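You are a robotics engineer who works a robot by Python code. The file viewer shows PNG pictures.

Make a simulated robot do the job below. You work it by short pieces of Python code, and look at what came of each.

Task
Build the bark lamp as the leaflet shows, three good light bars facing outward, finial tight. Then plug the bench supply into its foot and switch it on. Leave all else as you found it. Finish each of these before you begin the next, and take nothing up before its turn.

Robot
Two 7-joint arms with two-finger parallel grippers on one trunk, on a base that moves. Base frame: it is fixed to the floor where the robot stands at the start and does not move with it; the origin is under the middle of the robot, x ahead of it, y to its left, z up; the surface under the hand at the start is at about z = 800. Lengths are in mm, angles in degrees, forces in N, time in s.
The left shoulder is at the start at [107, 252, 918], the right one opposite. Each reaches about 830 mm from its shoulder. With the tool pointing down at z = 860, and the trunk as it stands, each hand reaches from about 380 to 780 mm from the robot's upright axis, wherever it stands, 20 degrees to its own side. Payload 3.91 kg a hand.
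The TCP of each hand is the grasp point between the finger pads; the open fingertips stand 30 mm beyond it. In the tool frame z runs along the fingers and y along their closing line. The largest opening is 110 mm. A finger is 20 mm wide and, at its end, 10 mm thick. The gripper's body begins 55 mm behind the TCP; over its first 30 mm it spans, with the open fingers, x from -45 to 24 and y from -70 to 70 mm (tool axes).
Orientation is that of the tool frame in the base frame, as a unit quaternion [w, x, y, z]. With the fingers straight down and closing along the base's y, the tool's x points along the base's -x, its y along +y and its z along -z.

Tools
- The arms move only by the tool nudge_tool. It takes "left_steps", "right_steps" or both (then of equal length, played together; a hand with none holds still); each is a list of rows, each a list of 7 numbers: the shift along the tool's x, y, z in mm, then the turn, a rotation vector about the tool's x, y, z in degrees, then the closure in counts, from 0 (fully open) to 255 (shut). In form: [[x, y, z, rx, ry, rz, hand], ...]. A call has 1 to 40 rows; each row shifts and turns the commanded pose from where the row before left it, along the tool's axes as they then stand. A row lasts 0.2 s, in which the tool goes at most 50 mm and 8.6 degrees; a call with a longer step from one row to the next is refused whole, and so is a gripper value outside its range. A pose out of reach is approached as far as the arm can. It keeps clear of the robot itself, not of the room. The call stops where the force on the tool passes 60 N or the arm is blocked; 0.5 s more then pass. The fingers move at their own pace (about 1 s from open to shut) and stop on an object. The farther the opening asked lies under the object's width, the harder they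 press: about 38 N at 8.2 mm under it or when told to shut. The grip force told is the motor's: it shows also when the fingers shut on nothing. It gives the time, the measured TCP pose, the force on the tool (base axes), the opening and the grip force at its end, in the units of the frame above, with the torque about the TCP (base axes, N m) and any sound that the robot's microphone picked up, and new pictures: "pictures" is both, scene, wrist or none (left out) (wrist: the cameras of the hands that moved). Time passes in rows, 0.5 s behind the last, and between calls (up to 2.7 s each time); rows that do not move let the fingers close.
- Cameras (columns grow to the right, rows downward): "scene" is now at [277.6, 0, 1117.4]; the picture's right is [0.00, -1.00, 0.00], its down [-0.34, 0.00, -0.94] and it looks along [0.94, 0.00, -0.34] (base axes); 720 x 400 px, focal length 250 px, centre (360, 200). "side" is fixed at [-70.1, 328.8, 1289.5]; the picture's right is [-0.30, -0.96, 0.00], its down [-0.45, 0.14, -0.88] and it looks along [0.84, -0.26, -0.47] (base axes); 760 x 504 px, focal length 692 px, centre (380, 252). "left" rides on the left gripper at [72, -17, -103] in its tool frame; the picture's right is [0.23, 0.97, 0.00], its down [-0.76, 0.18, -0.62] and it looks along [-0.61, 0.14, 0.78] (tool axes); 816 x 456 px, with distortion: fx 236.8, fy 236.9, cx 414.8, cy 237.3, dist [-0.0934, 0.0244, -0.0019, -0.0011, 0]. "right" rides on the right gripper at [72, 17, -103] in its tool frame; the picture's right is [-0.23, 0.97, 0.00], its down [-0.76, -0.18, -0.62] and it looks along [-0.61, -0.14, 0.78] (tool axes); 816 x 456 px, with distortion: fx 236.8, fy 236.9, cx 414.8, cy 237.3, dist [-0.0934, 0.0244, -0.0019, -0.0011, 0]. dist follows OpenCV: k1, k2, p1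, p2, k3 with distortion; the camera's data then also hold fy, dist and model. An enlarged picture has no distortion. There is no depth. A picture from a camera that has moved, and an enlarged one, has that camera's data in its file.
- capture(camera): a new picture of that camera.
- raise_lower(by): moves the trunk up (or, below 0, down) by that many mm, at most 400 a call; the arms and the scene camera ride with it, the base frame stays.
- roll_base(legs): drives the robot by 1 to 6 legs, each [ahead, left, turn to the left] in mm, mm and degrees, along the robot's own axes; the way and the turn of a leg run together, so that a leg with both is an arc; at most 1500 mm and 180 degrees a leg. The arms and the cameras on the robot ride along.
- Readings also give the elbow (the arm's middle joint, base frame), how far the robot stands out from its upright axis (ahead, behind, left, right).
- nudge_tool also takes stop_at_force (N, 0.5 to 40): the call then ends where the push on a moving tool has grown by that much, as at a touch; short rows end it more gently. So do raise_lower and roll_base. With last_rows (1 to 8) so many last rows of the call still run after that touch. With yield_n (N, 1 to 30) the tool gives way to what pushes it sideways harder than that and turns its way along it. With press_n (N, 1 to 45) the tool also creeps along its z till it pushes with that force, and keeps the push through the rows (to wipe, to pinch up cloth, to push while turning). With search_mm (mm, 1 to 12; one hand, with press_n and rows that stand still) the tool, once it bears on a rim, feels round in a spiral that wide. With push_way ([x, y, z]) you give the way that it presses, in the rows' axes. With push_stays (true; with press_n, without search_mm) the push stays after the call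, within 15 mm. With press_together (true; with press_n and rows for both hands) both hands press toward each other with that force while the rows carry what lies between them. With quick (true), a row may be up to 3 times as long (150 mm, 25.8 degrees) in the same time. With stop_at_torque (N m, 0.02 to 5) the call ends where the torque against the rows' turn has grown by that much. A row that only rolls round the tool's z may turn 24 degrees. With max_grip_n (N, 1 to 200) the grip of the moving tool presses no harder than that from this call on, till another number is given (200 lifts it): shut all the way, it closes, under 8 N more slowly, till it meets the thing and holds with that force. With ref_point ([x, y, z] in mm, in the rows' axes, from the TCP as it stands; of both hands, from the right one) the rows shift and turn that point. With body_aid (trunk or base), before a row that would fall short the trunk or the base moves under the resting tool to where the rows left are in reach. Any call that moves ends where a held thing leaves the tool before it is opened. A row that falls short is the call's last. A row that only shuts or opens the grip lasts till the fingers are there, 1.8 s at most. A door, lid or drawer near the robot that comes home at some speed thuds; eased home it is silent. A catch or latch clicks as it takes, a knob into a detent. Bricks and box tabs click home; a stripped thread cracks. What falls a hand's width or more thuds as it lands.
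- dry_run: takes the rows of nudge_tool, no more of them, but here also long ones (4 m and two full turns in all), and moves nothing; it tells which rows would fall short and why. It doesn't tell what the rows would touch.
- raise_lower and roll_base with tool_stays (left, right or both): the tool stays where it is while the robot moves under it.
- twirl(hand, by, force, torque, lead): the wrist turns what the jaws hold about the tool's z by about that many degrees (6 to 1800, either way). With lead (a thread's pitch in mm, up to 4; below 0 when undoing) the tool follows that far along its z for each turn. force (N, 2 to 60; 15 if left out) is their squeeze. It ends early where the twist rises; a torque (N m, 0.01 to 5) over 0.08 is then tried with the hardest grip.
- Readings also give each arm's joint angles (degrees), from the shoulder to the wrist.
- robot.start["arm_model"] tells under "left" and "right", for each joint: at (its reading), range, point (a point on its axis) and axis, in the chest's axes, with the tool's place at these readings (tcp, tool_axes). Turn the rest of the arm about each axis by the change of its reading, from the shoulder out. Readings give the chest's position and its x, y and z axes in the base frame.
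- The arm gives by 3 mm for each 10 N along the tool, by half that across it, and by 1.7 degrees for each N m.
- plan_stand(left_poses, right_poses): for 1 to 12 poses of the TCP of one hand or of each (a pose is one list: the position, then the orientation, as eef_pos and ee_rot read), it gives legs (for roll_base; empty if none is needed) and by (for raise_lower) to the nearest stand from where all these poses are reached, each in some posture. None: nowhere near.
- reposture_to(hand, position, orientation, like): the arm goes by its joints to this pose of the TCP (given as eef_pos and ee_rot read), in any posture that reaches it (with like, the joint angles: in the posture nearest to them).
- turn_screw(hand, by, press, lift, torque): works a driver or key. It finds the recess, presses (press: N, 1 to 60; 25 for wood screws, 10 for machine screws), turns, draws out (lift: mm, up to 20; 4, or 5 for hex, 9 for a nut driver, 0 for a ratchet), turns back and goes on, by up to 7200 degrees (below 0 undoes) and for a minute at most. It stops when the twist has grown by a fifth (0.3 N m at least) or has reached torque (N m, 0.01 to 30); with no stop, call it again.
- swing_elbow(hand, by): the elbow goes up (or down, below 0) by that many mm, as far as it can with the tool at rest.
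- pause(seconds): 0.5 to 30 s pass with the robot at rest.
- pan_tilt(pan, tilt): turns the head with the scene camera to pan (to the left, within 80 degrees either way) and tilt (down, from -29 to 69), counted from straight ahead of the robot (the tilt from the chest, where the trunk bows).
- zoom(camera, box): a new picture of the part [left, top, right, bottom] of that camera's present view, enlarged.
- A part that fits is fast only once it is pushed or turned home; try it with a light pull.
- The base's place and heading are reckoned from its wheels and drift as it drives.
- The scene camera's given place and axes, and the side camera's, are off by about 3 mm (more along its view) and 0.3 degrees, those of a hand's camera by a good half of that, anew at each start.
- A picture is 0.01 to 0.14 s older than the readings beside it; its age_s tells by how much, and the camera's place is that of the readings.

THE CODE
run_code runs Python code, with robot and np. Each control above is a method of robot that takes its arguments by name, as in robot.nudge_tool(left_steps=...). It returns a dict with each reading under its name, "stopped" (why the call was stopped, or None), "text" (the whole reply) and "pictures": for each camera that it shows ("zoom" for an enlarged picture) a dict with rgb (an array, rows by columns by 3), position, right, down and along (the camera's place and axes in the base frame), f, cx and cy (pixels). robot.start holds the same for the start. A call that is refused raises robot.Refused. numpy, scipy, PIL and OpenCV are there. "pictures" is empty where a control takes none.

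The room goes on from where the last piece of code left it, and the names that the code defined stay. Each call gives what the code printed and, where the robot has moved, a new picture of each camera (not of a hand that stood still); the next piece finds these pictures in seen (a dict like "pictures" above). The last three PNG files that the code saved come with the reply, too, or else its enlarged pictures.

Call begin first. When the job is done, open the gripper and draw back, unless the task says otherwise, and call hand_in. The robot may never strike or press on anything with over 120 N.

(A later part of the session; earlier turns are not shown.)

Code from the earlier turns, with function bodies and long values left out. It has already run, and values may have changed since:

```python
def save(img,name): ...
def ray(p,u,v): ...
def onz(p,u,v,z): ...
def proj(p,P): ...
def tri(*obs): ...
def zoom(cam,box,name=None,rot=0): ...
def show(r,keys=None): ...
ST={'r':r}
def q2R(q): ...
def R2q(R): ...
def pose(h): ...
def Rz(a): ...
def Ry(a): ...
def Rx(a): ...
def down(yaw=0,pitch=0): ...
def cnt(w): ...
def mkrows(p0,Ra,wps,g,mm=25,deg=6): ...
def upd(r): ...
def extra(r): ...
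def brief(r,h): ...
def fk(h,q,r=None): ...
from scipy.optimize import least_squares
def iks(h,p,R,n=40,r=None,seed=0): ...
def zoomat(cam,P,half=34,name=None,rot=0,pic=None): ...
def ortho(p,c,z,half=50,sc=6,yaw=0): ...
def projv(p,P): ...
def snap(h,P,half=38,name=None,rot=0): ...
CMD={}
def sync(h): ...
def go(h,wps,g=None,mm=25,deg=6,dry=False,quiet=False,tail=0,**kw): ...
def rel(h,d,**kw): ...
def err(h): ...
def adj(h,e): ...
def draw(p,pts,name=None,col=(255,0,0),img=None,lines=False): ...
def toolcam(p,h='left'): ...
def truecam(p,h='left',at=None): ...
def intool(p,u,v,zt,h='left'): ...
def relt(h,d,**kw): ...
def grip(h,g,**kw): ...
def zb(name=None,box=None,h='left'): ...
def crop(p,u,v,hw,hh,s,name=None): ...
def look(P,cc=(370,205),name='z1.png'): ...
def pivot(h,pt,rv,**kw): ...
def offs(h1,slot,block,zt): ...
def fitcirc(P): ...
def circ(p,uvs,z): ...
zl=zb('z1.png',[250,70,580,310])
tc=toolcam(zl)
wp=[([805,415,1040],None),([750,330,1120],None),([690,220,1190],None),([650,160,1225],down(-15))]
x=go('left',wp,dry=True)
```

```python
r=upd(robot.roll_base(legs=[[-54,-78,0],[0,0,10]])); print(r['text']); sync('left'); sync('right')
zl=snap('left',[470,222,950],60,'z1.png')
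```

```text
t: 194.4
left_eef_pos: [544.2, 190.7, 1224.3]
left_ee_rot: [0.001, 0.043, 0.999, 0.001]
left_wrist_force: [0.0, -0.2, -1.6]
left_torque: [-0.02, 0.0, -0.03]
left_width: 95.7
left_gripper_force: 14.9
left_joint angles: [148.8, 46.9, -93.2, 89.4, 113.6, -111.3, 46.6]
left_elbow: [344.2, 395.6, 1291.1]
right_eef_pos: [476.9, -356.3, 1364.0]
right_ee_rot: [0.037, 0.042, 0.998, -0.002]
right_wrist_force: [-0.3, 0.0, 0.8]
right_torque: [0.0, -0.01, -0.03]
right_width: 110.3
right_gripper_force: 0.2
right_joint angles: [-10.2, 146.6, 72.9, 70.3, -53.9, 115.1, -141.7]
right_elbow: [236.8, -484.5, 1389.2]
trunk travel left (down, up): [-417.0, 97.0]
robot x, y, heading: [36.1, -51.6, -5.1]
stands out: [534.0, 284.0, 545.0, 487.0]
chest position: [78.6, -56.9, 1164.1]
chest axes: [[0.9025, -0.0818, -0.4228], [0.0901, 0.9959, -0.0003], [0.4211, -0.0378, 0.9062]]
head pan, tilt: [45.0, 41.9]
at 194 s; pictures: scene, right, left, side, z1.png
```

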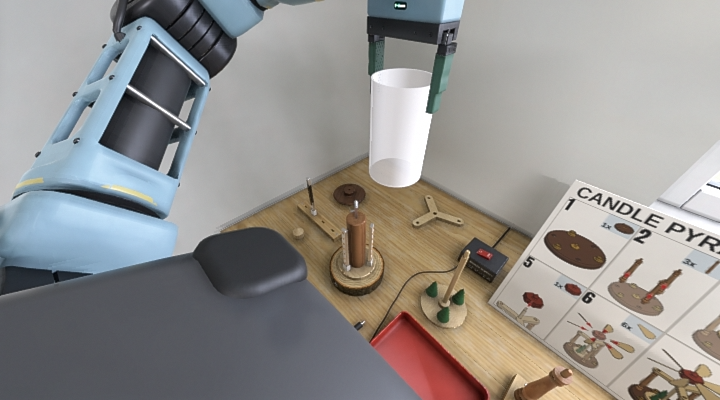

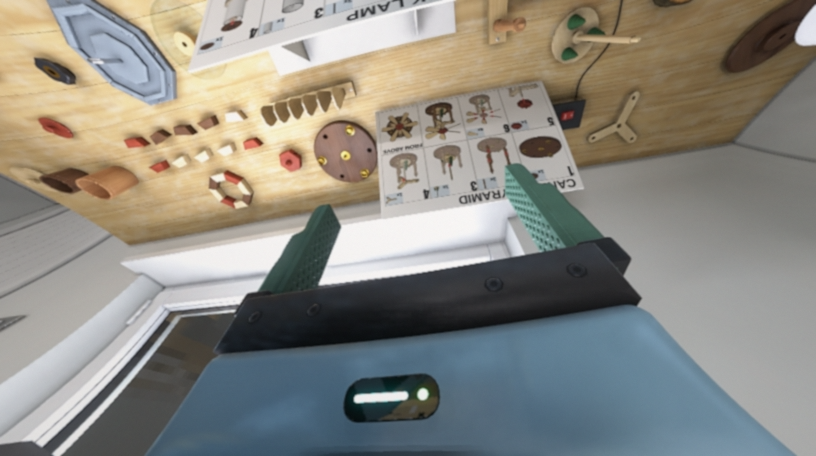

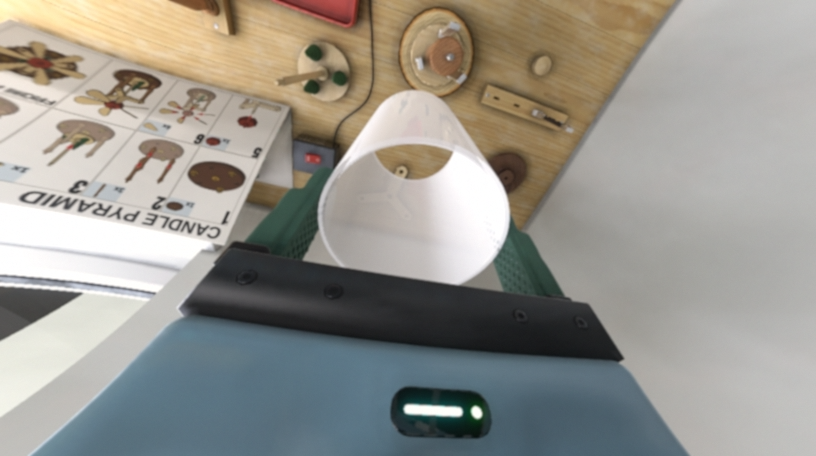

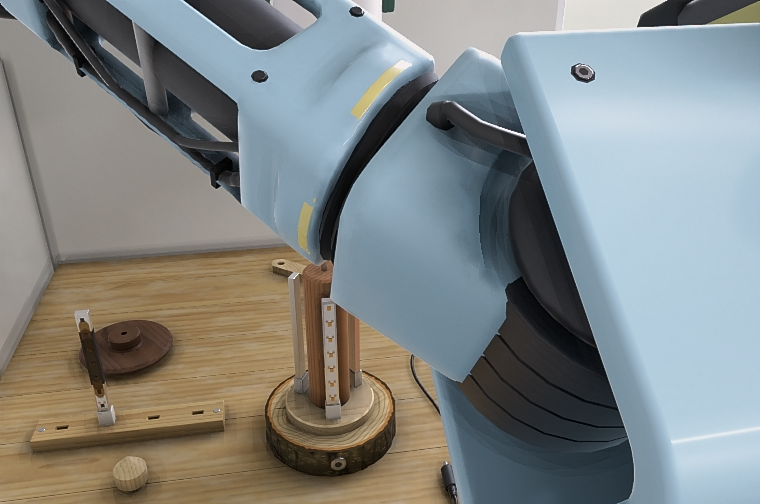

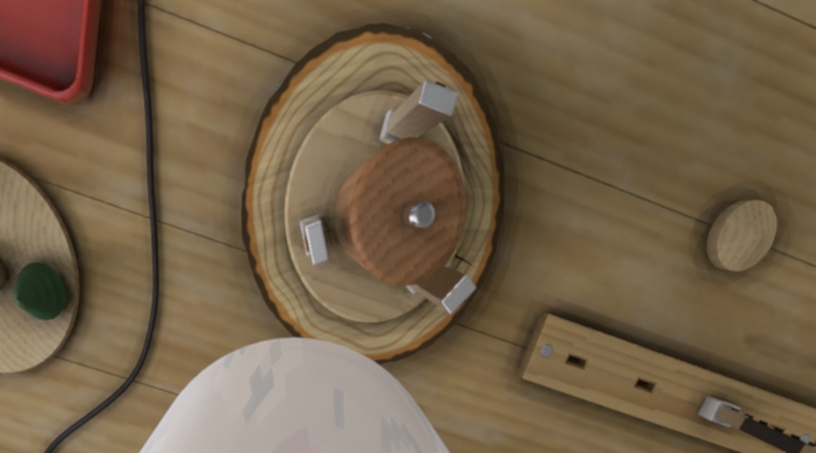

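```python
t=truecam(zl,at=pose('left'))
print('platform',circ(t,[(284,210),(378,90),(366,323),(305,137),(305,288),(330,108),(410,314)],841))
print('rod',onz(t,422,215,1029.5))
print('bars',[onz(t,*uv,972) for uv in [(438,98),(317,240),(459,294)]])
print('nominal cam', circ(zl,[(284,210),(378,90),(366,323),(305,137),(305,288),(330,108),(410,314)],841)[0],onz(zl,422,215,1029.5))
s2=zb('z1.png',[340,80,490,190])
```

```text
platform (array([464.66, 218.88]), np.float64(44.83), array([-0.05, -0.26, -0.56,  0.11,  0.16,  0.17,  0.44]))
rod [ 464.35  217.96 1029.5 ]
bars [array([432.9 , 223.04, 972.  ]), array([475.79, 189.06, 972.  ]), array([484.08, 244.58, 972.  ])]
nominal cam [463.78 219.27] [ 463.87  218.43 1029.5 ]
at 194 s; pictures: z1.png
```

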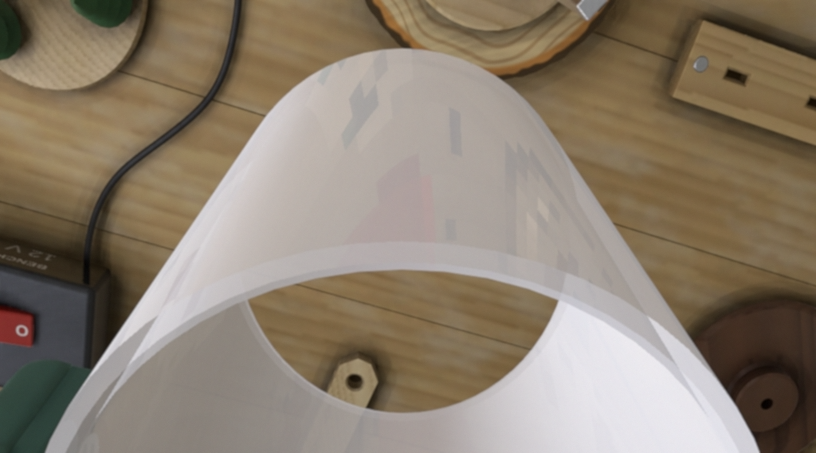

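```python
tc=toolcam(s2)
ci=circ(tc,[(248,300),(400,413),(559,300),(300,379),(500,381)],159.6); print(ci)
print([np.round(np.linalg.norm(onz(tc,*uv,159.6)[:2]-ci[0]),2) for uv in [(405,48),(300,83),(510,83)]])
LC=np.array([464.5,218.7])
Rt=down(-7); off=(Rt@np.r_[ci[0],0])[:2]
tgt=LC-off; print(tgt)
wp=[([tgt[0],tgt[1],1222],Rt)]
x=go('left',wp+[([tgt[0],tgt[1],985],Rt)],dry=True)
if 'every row is in reach' in x['text']:
    go('left',wp,mm=12,tail=1); print(err('left'))
    rel('left',[0,0,-60],mm=8,stop_at_force=3,tail=1); print(err('left'))
    s2=zb('z1.png',[320,80,510,230]); zc=zoomat('scene',[465,219,950],70,'z2.png')
```

```text
(array([-1.39,  0.09]), np.float64(45.45), array([-0.3 , -0.35,  0.14,  0.57, -0.07]))
[np.float64(49.63), np.float64(49.27), np.float64(50.01)]
[463.11 218.78]
every row is in reach
left t 196.7 pos [ 462.5  219.1 1222.8] z-axis [ 0.  0. -1.] yaw -7.1 F [1.0, 0.7, -2.1] T [-0.01, 0.01, -0.01] w 95.7 gf 15.0
   q [153.6, 58.4, -91.1, 106.6, 120.0, -113.5, 52.5] elbow [299.6, 445.0, 1278.0] stopped None ["left joints allow a turn about the tool's z of: [220.0, -120.0]"]
[-0.61  0.32  0.8   0.    0.   -0.11]
left t 199.5 pos [ 462.5  218.1 1163.6] z-axis [ 0. -0. -1.] yaw -7.1 F [0.0, -0.3, -1.8] T [-0.03, -0.02, 0.02] w 95.7 gf 14.5
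   q [147.6, 62.5, -92.3, 114.5, 115.3, -107.3, 53.6] elbow [295.1, 459.1, 1250.1] stopped None ["left joints allow a turn about the tool's z of: [230.0, -120.0]"]
[-0.61 -0.68  1.6  -0.01 -0.11 -0.11]
at 200 s; pictures: scene, left, side, z1.png, z2.png
```

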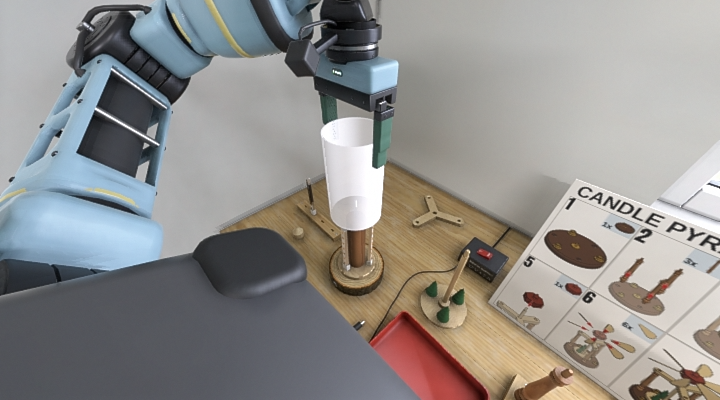

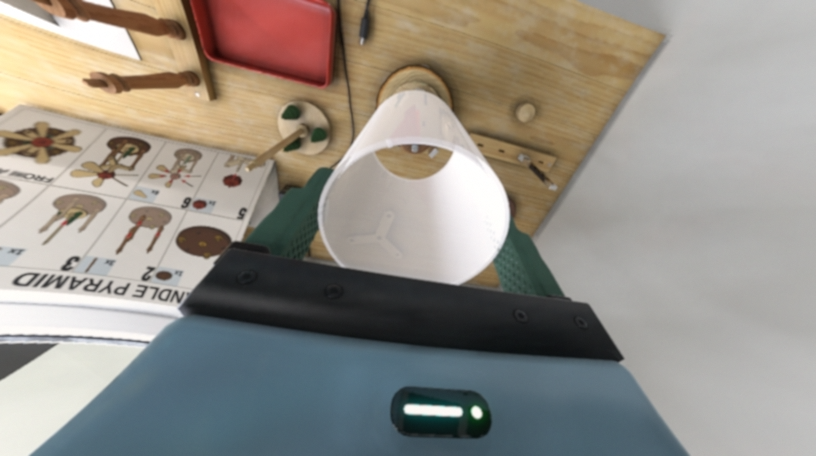

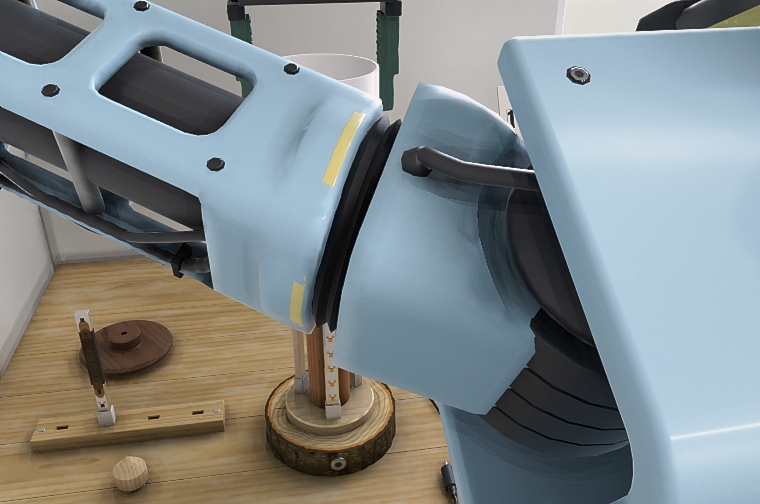

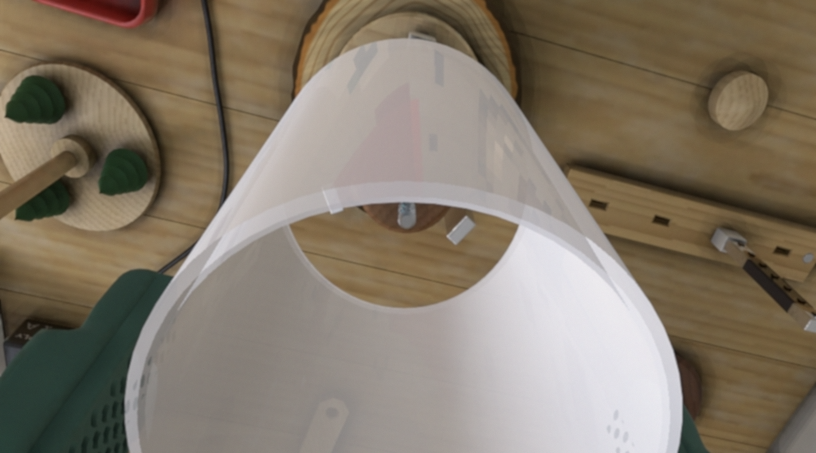

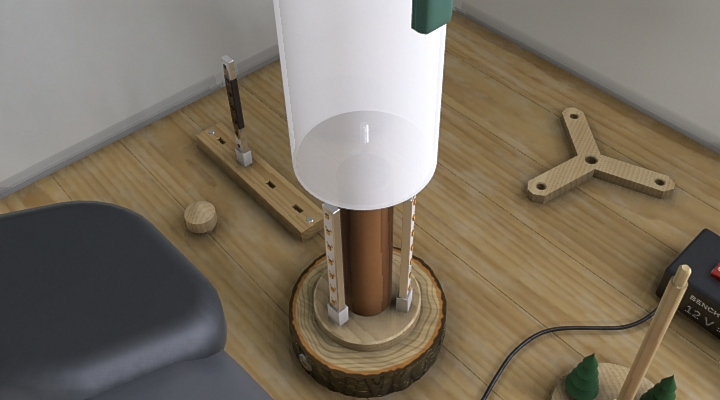

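```python
p=CMD['left'][0]
go('left',[([p[0],p[1],1080],None)],mm=5,stop_at_force=3,tail=1); 
if not ST['r']['stopped']: go('left',[([p[0],p[1],1009],None)],mm=5,stop_at_force=3,tail=2)
print(err('left'))
s2=zb('z1.png',[345,62,481,138]); zc=zoomat('scene',[465,219,841],34,'z2.png'); zs=zoom('side',[265,360,395,446],'z3.png')
```

```text
left t 203.3 pos [ 463.2  219.3 1081. ] z-axis [ 0. -0. -1.] yaw -7.1 F [0.1, 1.1, -2.6] T [-0.05, -0.03, -0.01] w 95.7 gf 15.2
   q [140.2, 66.6, -96.8, 122.1, 107.0, -98.3, 54.2] elbow [293.8, 469.8, 1218.9] stopped None ["left joints allow a turn about the tool's z of: [220.0, -120.0]"]
left t 206.9 pos [ 463.2  218.3 1010. ] z-axis [ 0. -0. -1.] yaw -7.1 F [-0.4, 0.2, -1.0] T [0.0, -0.04, -0.03] w 95.7 gf 15.2
   q [134.9, 68.3, -102.8, 125.6, 98.9, -90.1, 54.6] elbow [290.2, 473.5, 1196.3] stopped None ["left joints allow a turn about the tool's z of: [220.0, -110.0]"]
[ 0.09 -0.48  1.   -0.01 -0.11 -0.11]
at 207 s; pictures: scene, left, side, z1.png, z2.png, z3.png
```

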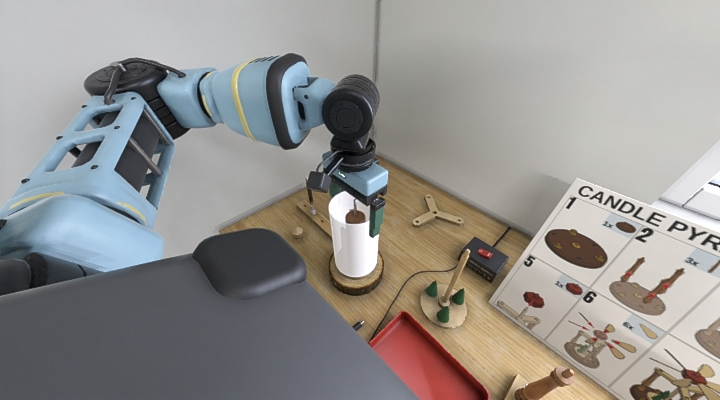

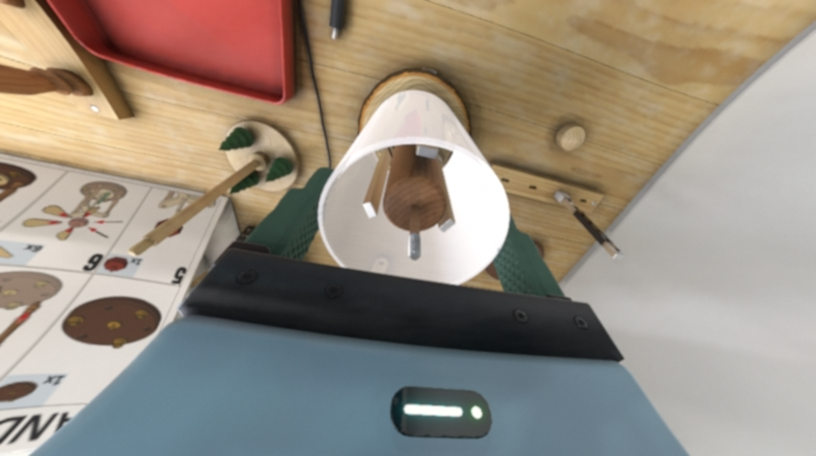

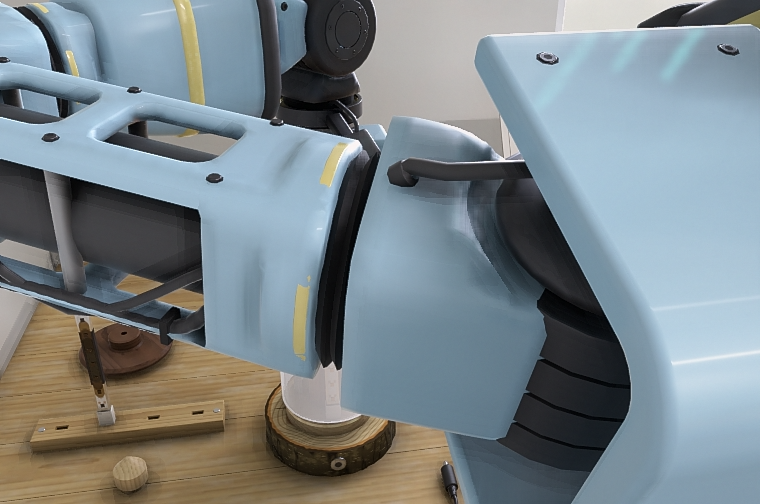

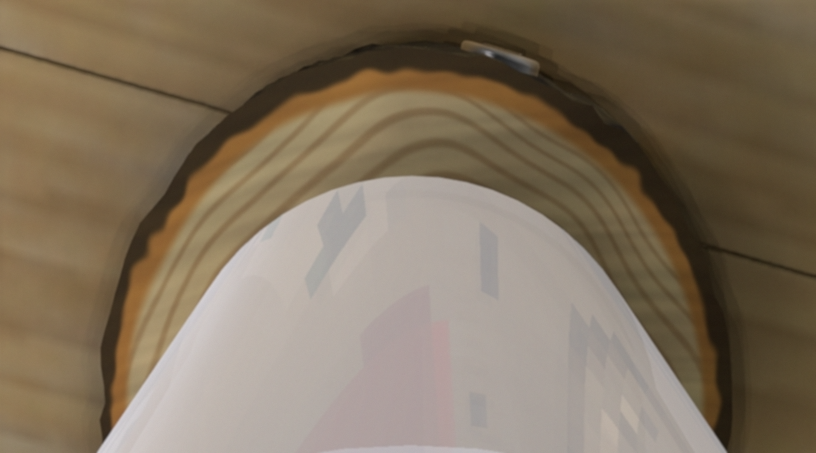

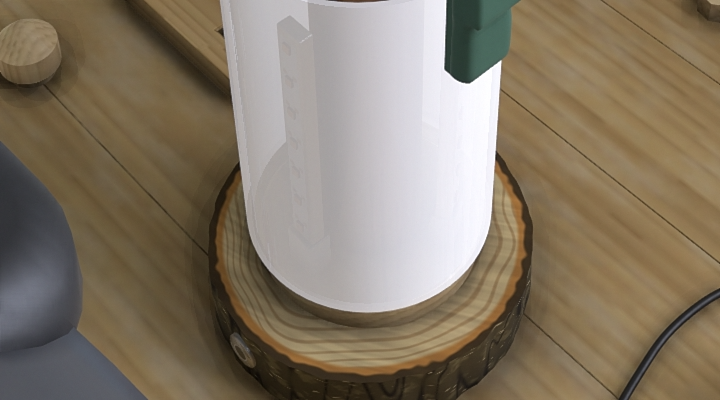

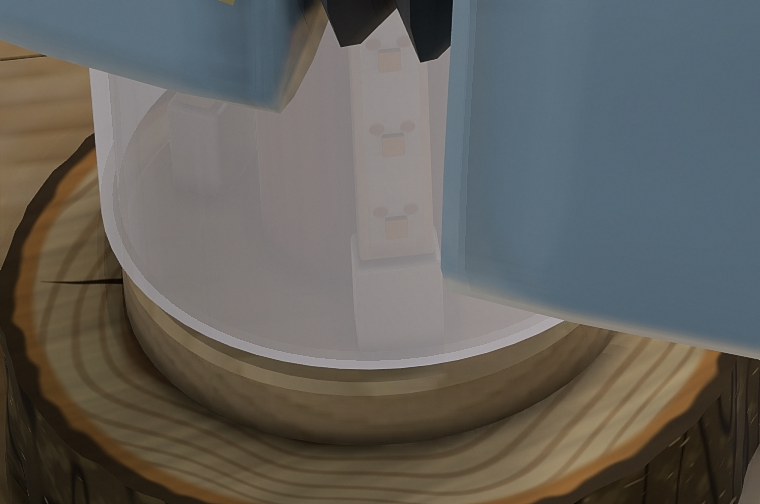

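```python
def fixr(p,uvs,z,r):
    P=np.array([onz(p,u,v,z)[:2] for u,v in uvs]); c0=fitcirc(P)[0]
    s=least_squares(lambda c:np.linalg.norm(P-c,axis=1)-r,c0); return s.x,np.round(s.fun,2)
SR=[(100,200),(125,268),(200,335),(370,369),(480,356),(560,322)]; PB=[(127,310),(200,400),(370,444),(500,419),(605,340)]
print('side shade',circ(zs,SR,850),fixr(zs,SR,850,48)); print('side plat base',circ(zs,PB,829),fixr(zs,PB,829,45))
print('side plat top',fixr(zs,[(140,300),(250,375),(370,394),(500,375)],839.5,45))
SR2=[(247,235),(280,285),(368,312),(450,287),(490,225)]; PB2=[(300,308),(370,328),(440,306),(475,260)]
print('scene shade',circ(zc,SR2,850),fixr(zc,SR2,850,48)); print('scene plat',fixr(zc,PB2,829,45))
tc=toolcam(s2)
print('hand shade',fixr(tc,[(412,176),(300,205),(520,203),(245,243),(580,245)],159.6,48))
zr=zb('z1.png',[360,150,470,270])
```

```text
side shade (array([460.68, 215.2 ]), np.float64(47.5), array([ 0.18, -0.37,  0.27, -0.21,  0.27, -0.13])) (array([461.18, 214.8 ]), array([-0.02, -0.37,  0.39, -0.12,  0.24, -0.32]))
side plat base (array([462.97, 216.22]), np.float64(43.29), array([ 0.2 , -0.35,  0.08,  0.24, -0.17])) (array([465.02, 215.35]), array([-0.69, -0.2 ,  0.57,  0.34, -1.09]))
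side plat top (array([463.95, 214.43]), array([ 0.3 , -0.22, -0.28,  0.37]))
scene shade (array([462.04, 212.75]), np.float64(48.75), array([-0.13,  0.35, -0.47,  0.33, -0.09])) (array([461.3 , 212.09]), array([ 0.35,  0.39, -0.71,  0.3 ,  0.42]))
scene plat (array([464.17, 214.16]), array([-0.13,  0.02,  0.19, -0.21]))
hand shade (array([ 0.09, -0.23]), array([-0.01, -0.13, -0.08,  0.14,  0.11]))
at 207 s; pictures: z1.png
```

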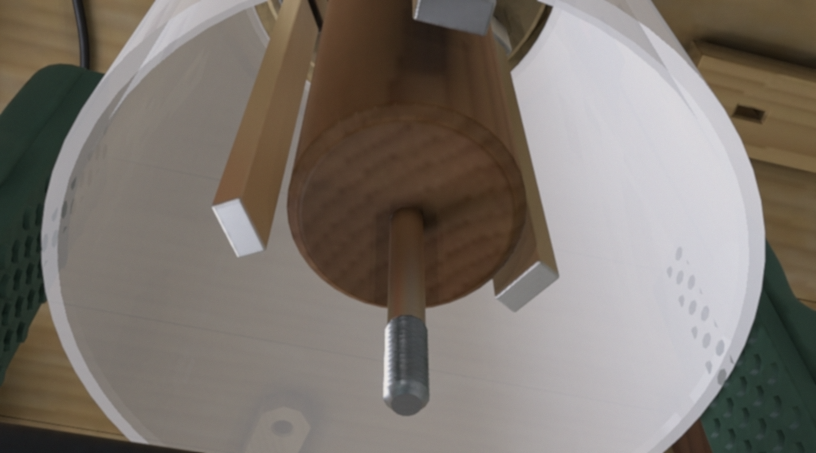

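```python
tc=toolcam(zr); print('rod',onz(tc,406,399,-19.5),'core',circ(tc,[(288,205),(527,210),(407,307),(408,104),(320,272),(495,275)],24))
rel('left',[0.3,0,-26],mm=1,stop_at_force=3,tail=2)
zc=zoomat('scene',[465,219,841],34,'z2.png'); zs=zoom('side',[265,360,395,446],'z3.png')
```

```text
rod [ -2.42   1.46 -19.5 ] core (array([-0.87,  1.38]), np.float64(19.64), array([ 0.33,  0.13, -0.12, -0.23, -0.19,  0.07]))
left t 212.2 pos [463.4 219.8 989.1] z-axis [ 0.  0. -1.] yaw -7.1 F [0.2, -0.3, 0.7] T [0.02, 0.0, -0.01] w 95.7 gf 15.2
   q [132.3, 68.4, -103.7, 125.9, 96.1, -87.9, 54.7] elbow [295.5, 476.3, 1185.8] stopped stopped in row 24 (left hand): the force on the tool changed by as much as was asked; the commanded pose now lies on the row's line, as far along as the tool got ["left joints allow a turn about the tool's z of: [220.0, -110.0]", "stopped in row 24 (left hand): the force on the tool changed by as much as was asked; the commanded pose now lies on the row's line, as far along as the tool got"]
at 212 s; pictures: scene, left, side, z2.png, z3.png
```

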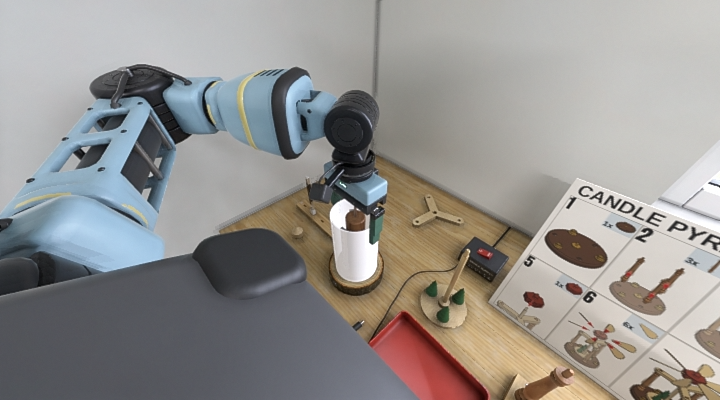

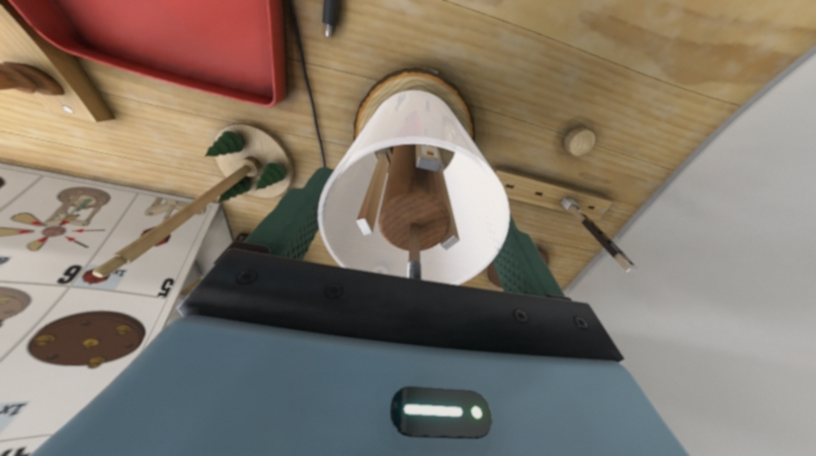

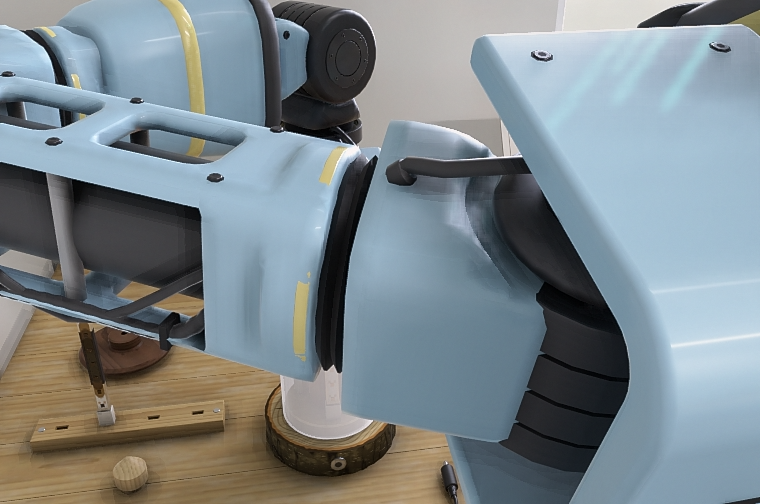

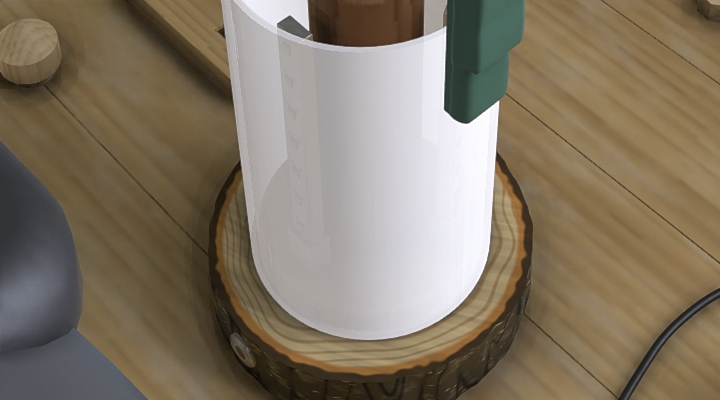

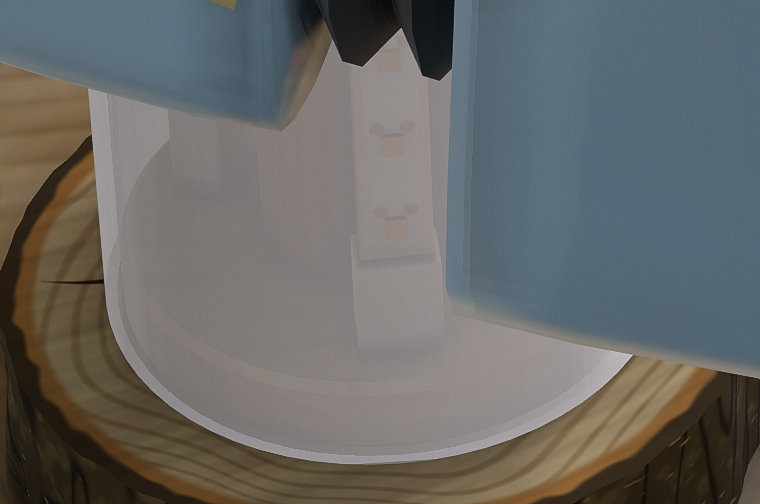

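```python
rel('left',[0,0,-5],mm=0.5,stop_at_force=6,tail=2)
grip('left',0)
rel('left',[0,0,85],mm=8,stop_at_force=4)
zc=zoomat('scene',[465,219,910],55,'z2.png')
E=[]
go('left',[([520,280,1080],down(-7))],quiet=True); E.append(err('left'))
go('left',[([620,370,1060],down(-7))],quiet=True); E.append(err('left'))
go('left',[([660,412,960],down(-7))],mm=15,g=cnt(60)); E.append(err('left'))
print(np.array(E)); adj('left',np.mean(E,0))
c1=snap('left',[665,416,815],50,'z1.png')
```

```text
left t 214.8 pos [463.5 217.3 987.8] z-axis [ 0.  0. -1.] yaw -7.1 F [1.3, 1.7, 4.5] T [0.17, -0.01, -0.05] w 95.7 gf 15.2
   q [131.9, 68.4, -103.8, 126.0, 95.6, -87.7, 54.8] elbow [295.5, 476.3, 1185.8] stopped None ["left joints allow a turn about the tool's z of: [220.0, -110.0]"]
left t 216.2 pos [463.4 217.1 987.9] z-axis [ 0.  0. -1.] yaw -7.1 F [-0.6, -0.8, 0.6] T [-0.02, 0.0, -0.02] w 109.9 gf 0.0
   q [131.9, 68.4, -103.7, 126.1, 95.6, -87.8, 54.9] elbow [290.9, 475.0, 1187.1] stopped None ["left joints allow a turn about the tool's z of: [220.0, -110.0]"]
left t 220.1 pos [ 463.1  219.2 1069.1] z-axis [ 0.  0. -1.] yaw -7.1 F [0.4, -0.6, 0.5] T [0.01, 0.0, -0.02] w 109.9 gf 0.1
   q [138.5, 67.0, -96.2, 122.8, 105.6, -97.7, 54.4] elbow [293.3, 472.9, 1210.1] stopped None ["left joints allow a turn about the tool's z of: [220.0, -120.0]"]
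left t 225.1 pos [658.1 409.4 960.5] z-axis [-0. -0. -1.] yaw -6.8 F [-1.2, -0.8, -1.5] T [0.03, -0.02, 0.01] w 69.6 gf 0.0
   q [123.1, 56.2, -104.1, 61.3, 97.6, -85.3, 2.7] elbow [353.5, 433.5, 1171.2] stopped None ["left joints allow a turn about the tool's z of: [170.0, -170.0]"]
[[-0.9  -1.5  -0.2  -0.21  0.24  0.23]
 [-1.1  -0.2   0.5  -0.21  0.24  0.23]
 [-1.9  -2.6   0.5  -0.11  0.01  0.23]]
at 225 s; pictures: scene, left, side, z2.png, z1.png
```

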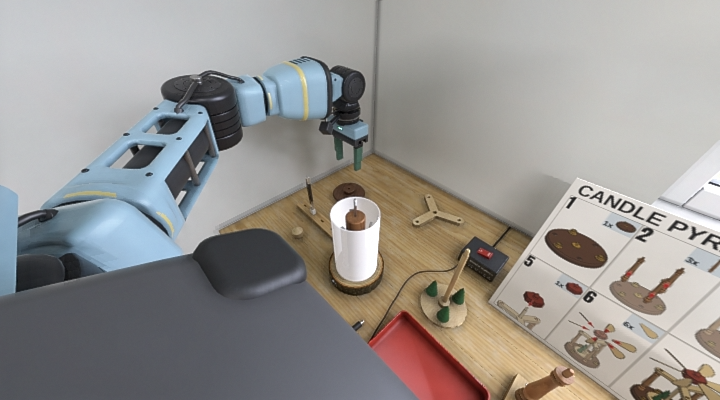

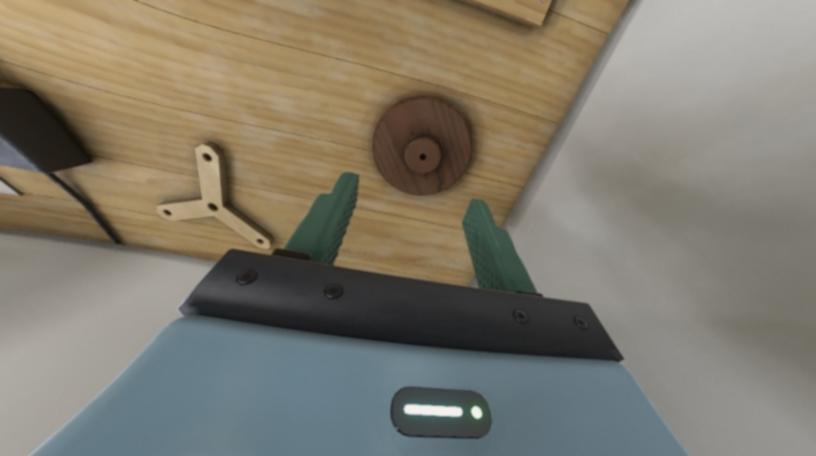

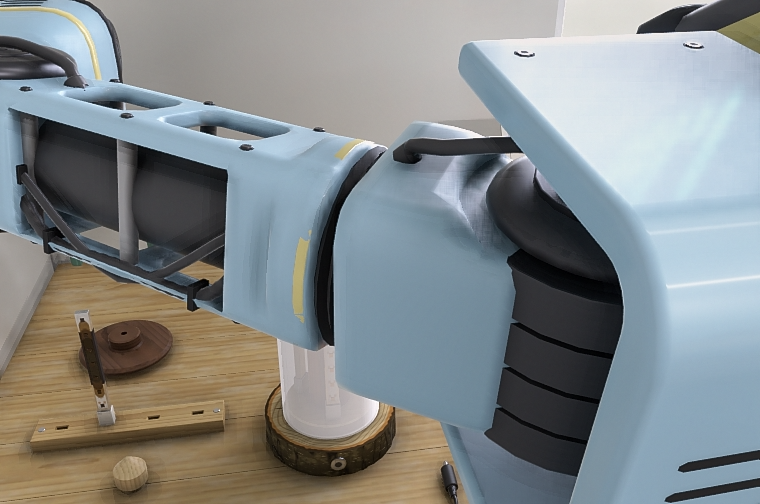

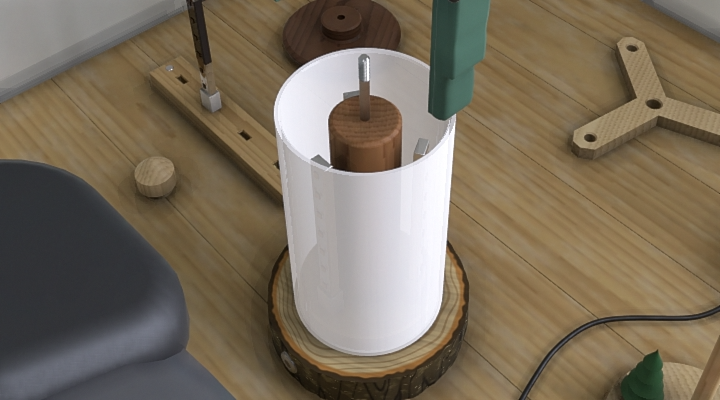

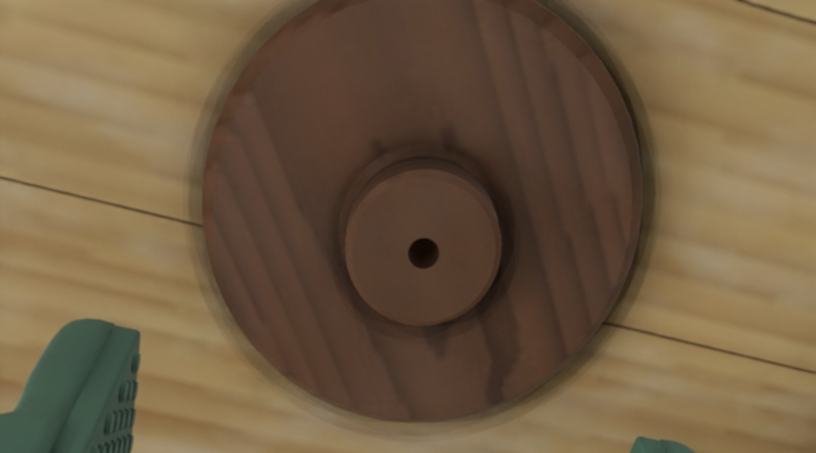

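```python
c1['cmd']=CMD['left']
zs=zoom('side',[65,310,190,392],'z2.png')
go('left',[([668,350,930],down(-7))],mm=15,tail=2)
c2=snap('left',[668,416,815],56,'z1.png'); c2['cmd']=CMD['left']
```

```text
left t 226.8 pos [667.9 349.9 928.6] z-axis [-0.  0. -1.] yaw -7.2 F [-0.2, 0.0, 0.5] T [0.0, 0.02, 0.01] w 59.9 gf 0.0
   q [119.3, 52.2, -102.8, 65.7, 96.1, -82.1, 10.7] elbow [367.8, 418.0, 1158.5] stopped None ["left joints allow a turn about the tool's z of: [180.0, -160.0]"]
at 227 s; pictures: scene, left, side, z2.png, z1.png
```

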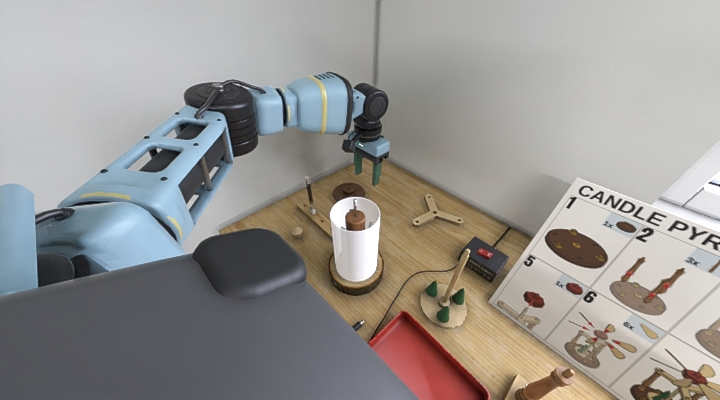

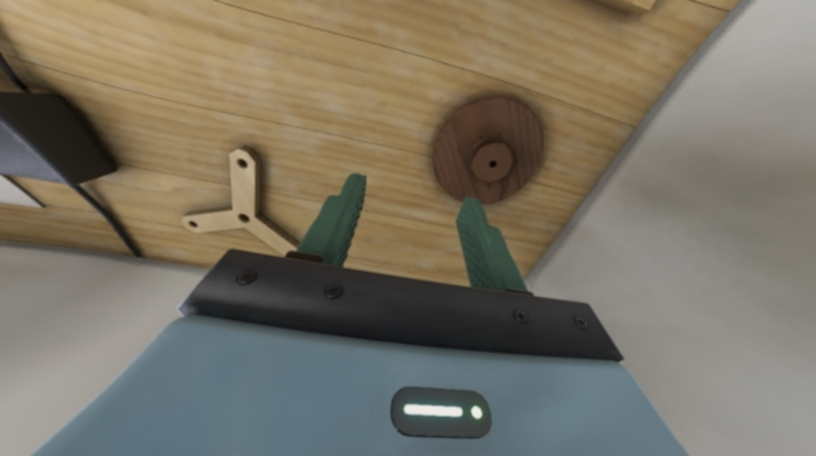

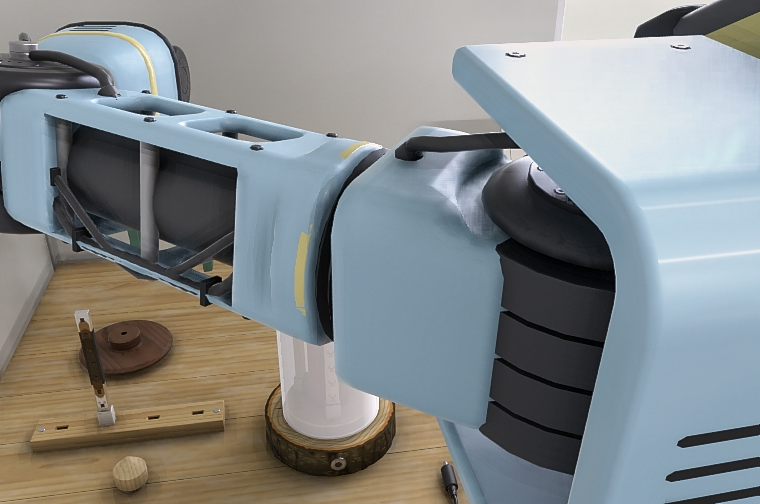

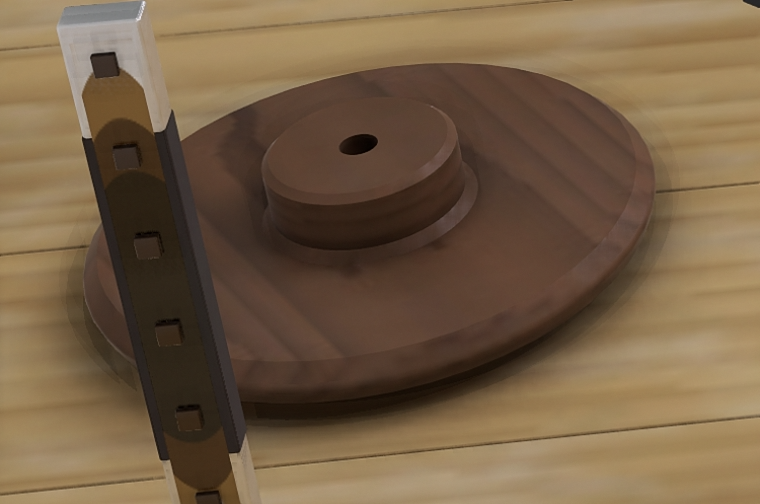

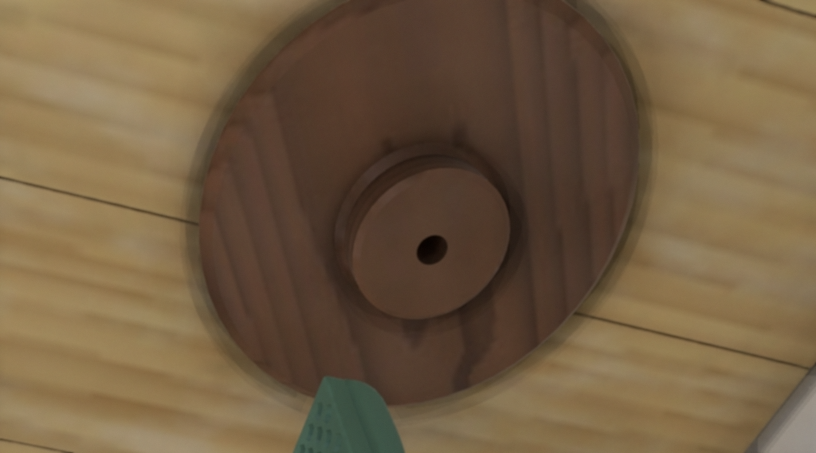

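```python
t1=truecam(c1,at=(c1['tp'],c1['tR'])); t2=truecam(c2,at=(c2['tp'],c2['tR']))
print(tri((t1,423.5,253.5),(t2,432,249.5))); print(tri((t1,423.5,253.5),(t2,432,249.5),(zs,358,144)))
t1c=truecam(c1,at=c1['cmd']); t2c=truecam(c2,at=c2['cmd']); print(tri((t1c,423.5,253.5),(t2c,432,249.5)))
for z in (824,827):
    print(z,'hole',onz(t1c,423.5,253.5,z),onz(t2c,432,249.5,z),np.linalg.norm(onz(t1c,408.5,253.5,z)-onz(t1c,439,253.5,z)),'boss',circ(t1c,[(345,245),(502,250),(423,326),(423,168)],z-1))
for z in (808,811,814): print(z,'disc',circ(t1c,[(203,205),(642,190),(425,422),(270,360),(570,362)],z))
# heights from the side view: points at the near side
hc=onz(zs,358,144,825); print(hc)
u=(np.array(zs['position'])-hc)[:2]; u/=np.linalg.norm(u)
for r_,z in [(17.5,824),(17.5,815),(17.5,812),(20,811),(50,811),(52,808),(52,805),(45,800)]:
    print(r_,z,projv(zs,[np.r_[hc[:2]+u*r_,z]]))
```

```text
(array([662.69, 419.22, 832.99]), [0.73, 0.73])
(array([664.81, 419.32, 825.91]), [1.13, 2.45, 2.88])
(array([663.75, 420.39, 830.79]), [0.6, 0.6])
824 hole [666.73 420.89 824.  ] [665.47 422.91 824.  ] 7.202772193597382 boss (array([666.44, 420.85]), np.float64(18.63), array([-0.04, -0.04,  0.04,  0.05]))
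827 hole [665.69 420.67 827.  ] [664.43 421.76 827.  ] 7.112550835838287 boss (array([665.41, 420.64]), np.float64(18.4), array([-0.04, -0.04,  0.04,  0.04]))
808 disc (array([665.83, 420.92]), np.float64(53.92), array([ 0.21, -0.17,  0.06, -0.3 ,  0.19]))
811 disc (array([664.87, 420.71]), np.float64(53.28), array([ 0.21, -0.16,  0.06, -0.29,  0.19]))
814 disc (array([663.91, 420.51]), np.float64(52.65), array([ 0.2 , -0.16,  0.06, -0.29,  0.19]))
[664.34 416.63 825.  ]
17.5 824 [[368.76 196.6 ]]
17.5 815 [[376.82 235.38]]
17.5 812 [[379.5  248.22]]
20 811 [[381.86 259.58]]
50 811 [[400.14 347.46]]
52 808 [[404.12 366.57]]
52 805 [[406.82 379.57]]
45 800 [[406.88 379.87]]
at 227 s; pictures: none, as the robot has not moved
```

```python
go('left',[([664,420.4,900],down(-7))],mm=15,g=cnt(54),quiet=True)
go('left',[([664,420.4,868],down(-7))],mm=8,stop_at_force=3,tail=2)
c3=zb('z1.png',[335,130,495,230])
```

```text
left t 230.2 pos [663.2 421.4 867.4] z-axis [-0.  0. -1.] yaw -7.3 F [-0.7, -0.7, -0.9] T [0.02, 0.04, -0.01] w 53.5 gf 0.1
   q [112.4, 53.4, -103.4, 54.3, 97.9, -75.9, -2.0] elbow [364.1, 420.7, 1128.4] stopped None ["left joints allow a turn about the tool's z of: [170.0, -170.0]"]
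at 230 s; pictures: scene, left, side, z1.png
```

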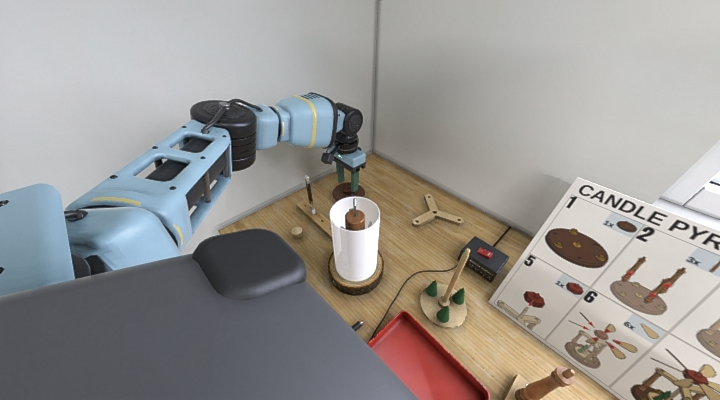

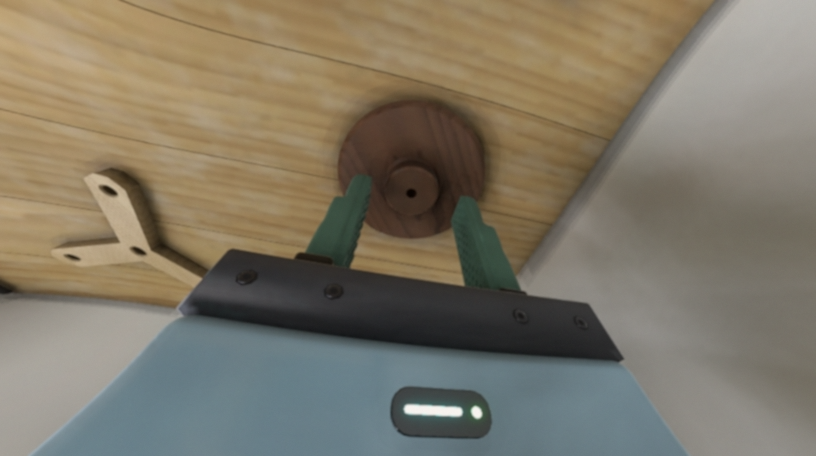

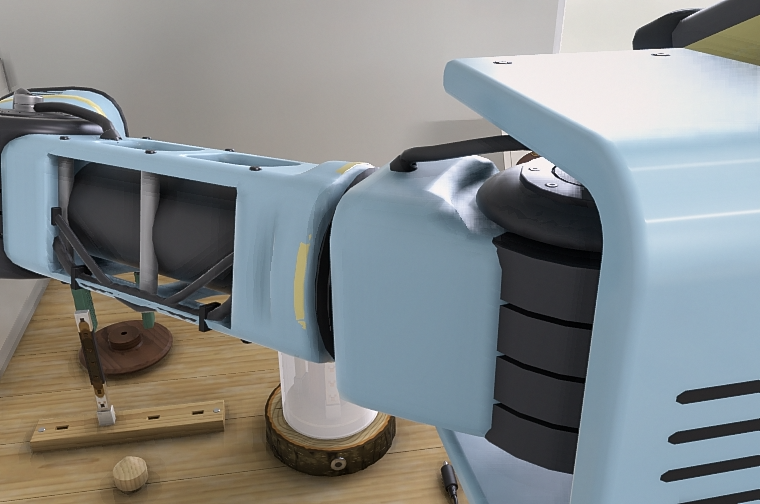

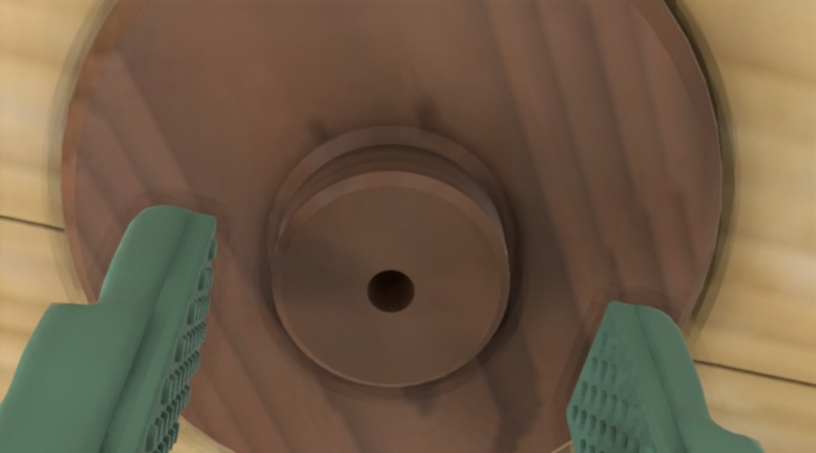

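```python
tc=toolcam(c3)
for zt in (36,38,40): print(zt,onz(tc,391,291,zt),circ(tc,[(272,275),(510,270),(392,387),(390,171),(305,355),(480,350)],zt+1))
print(tri((t1c,423.5,253.5),(t2c,432,249.5),(truecam(c3,at=c3['cmd']),391,291)))
hx=onz(tc,391,291,38)
relt('left',[hx[0],hx[1]-0.3,0],quiet=True)
rel('left',[0,0,-28],mm=1.5,stop_at_force=3,tail=1)
c3=zb('z1.png',[335,150,495,250])
```

```text
36 [ 0.99 -1.61 36.  ] (array([ 1.13, -1.74]), np.float64(17.79), array([-0.15,  0.09,  0.01,  0.03,  0.16, -0.15]))
38 [-0.06 -1.41 38.  ] (array([ 0.1 , -1.53]), np.float64(18.04), array([-0.15,  0.09,  0.01,  0.03,  0.17, -0.15]))
40 [-1.1 -1.2 40. ] (array([-0.94, -1.33]), np.float64(18.3), array([-0.16,  0.09,  0.01,  0.03,  0.17, -0.15]))
(array([663.02, 419.64, 832.39]), [0.99, 0.44, 0.81])
left t 234.9 pos [663.3 419.5 844. ] z-axis [-0.  0. -1.] yaw -7.3 F [-0.4, 0.3, -0.3] T [-0.03, -0.01, -0.03] w 53.5 gf 0.2
   q [109.4, 52.3, -102.7, 52.9, 97.7, -73.6, -2.2] elbow [367.1, 413.5, 1117.5] stopped stopped in row 18 (left hand): the force on the tool changed by as much as was asked; the commanded pose now lies on the row's line, as far along as the tool got ["left joints allow a turn about the tool's z of: [170.0, -170.0]", "stopped in row 18 (left hand): the force on the tool changed by as much as was asked; the commanded pose now lies on the row's line, as far along as the tool got"]
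at 235 s; pictures: scene, left, side, z1.png
```

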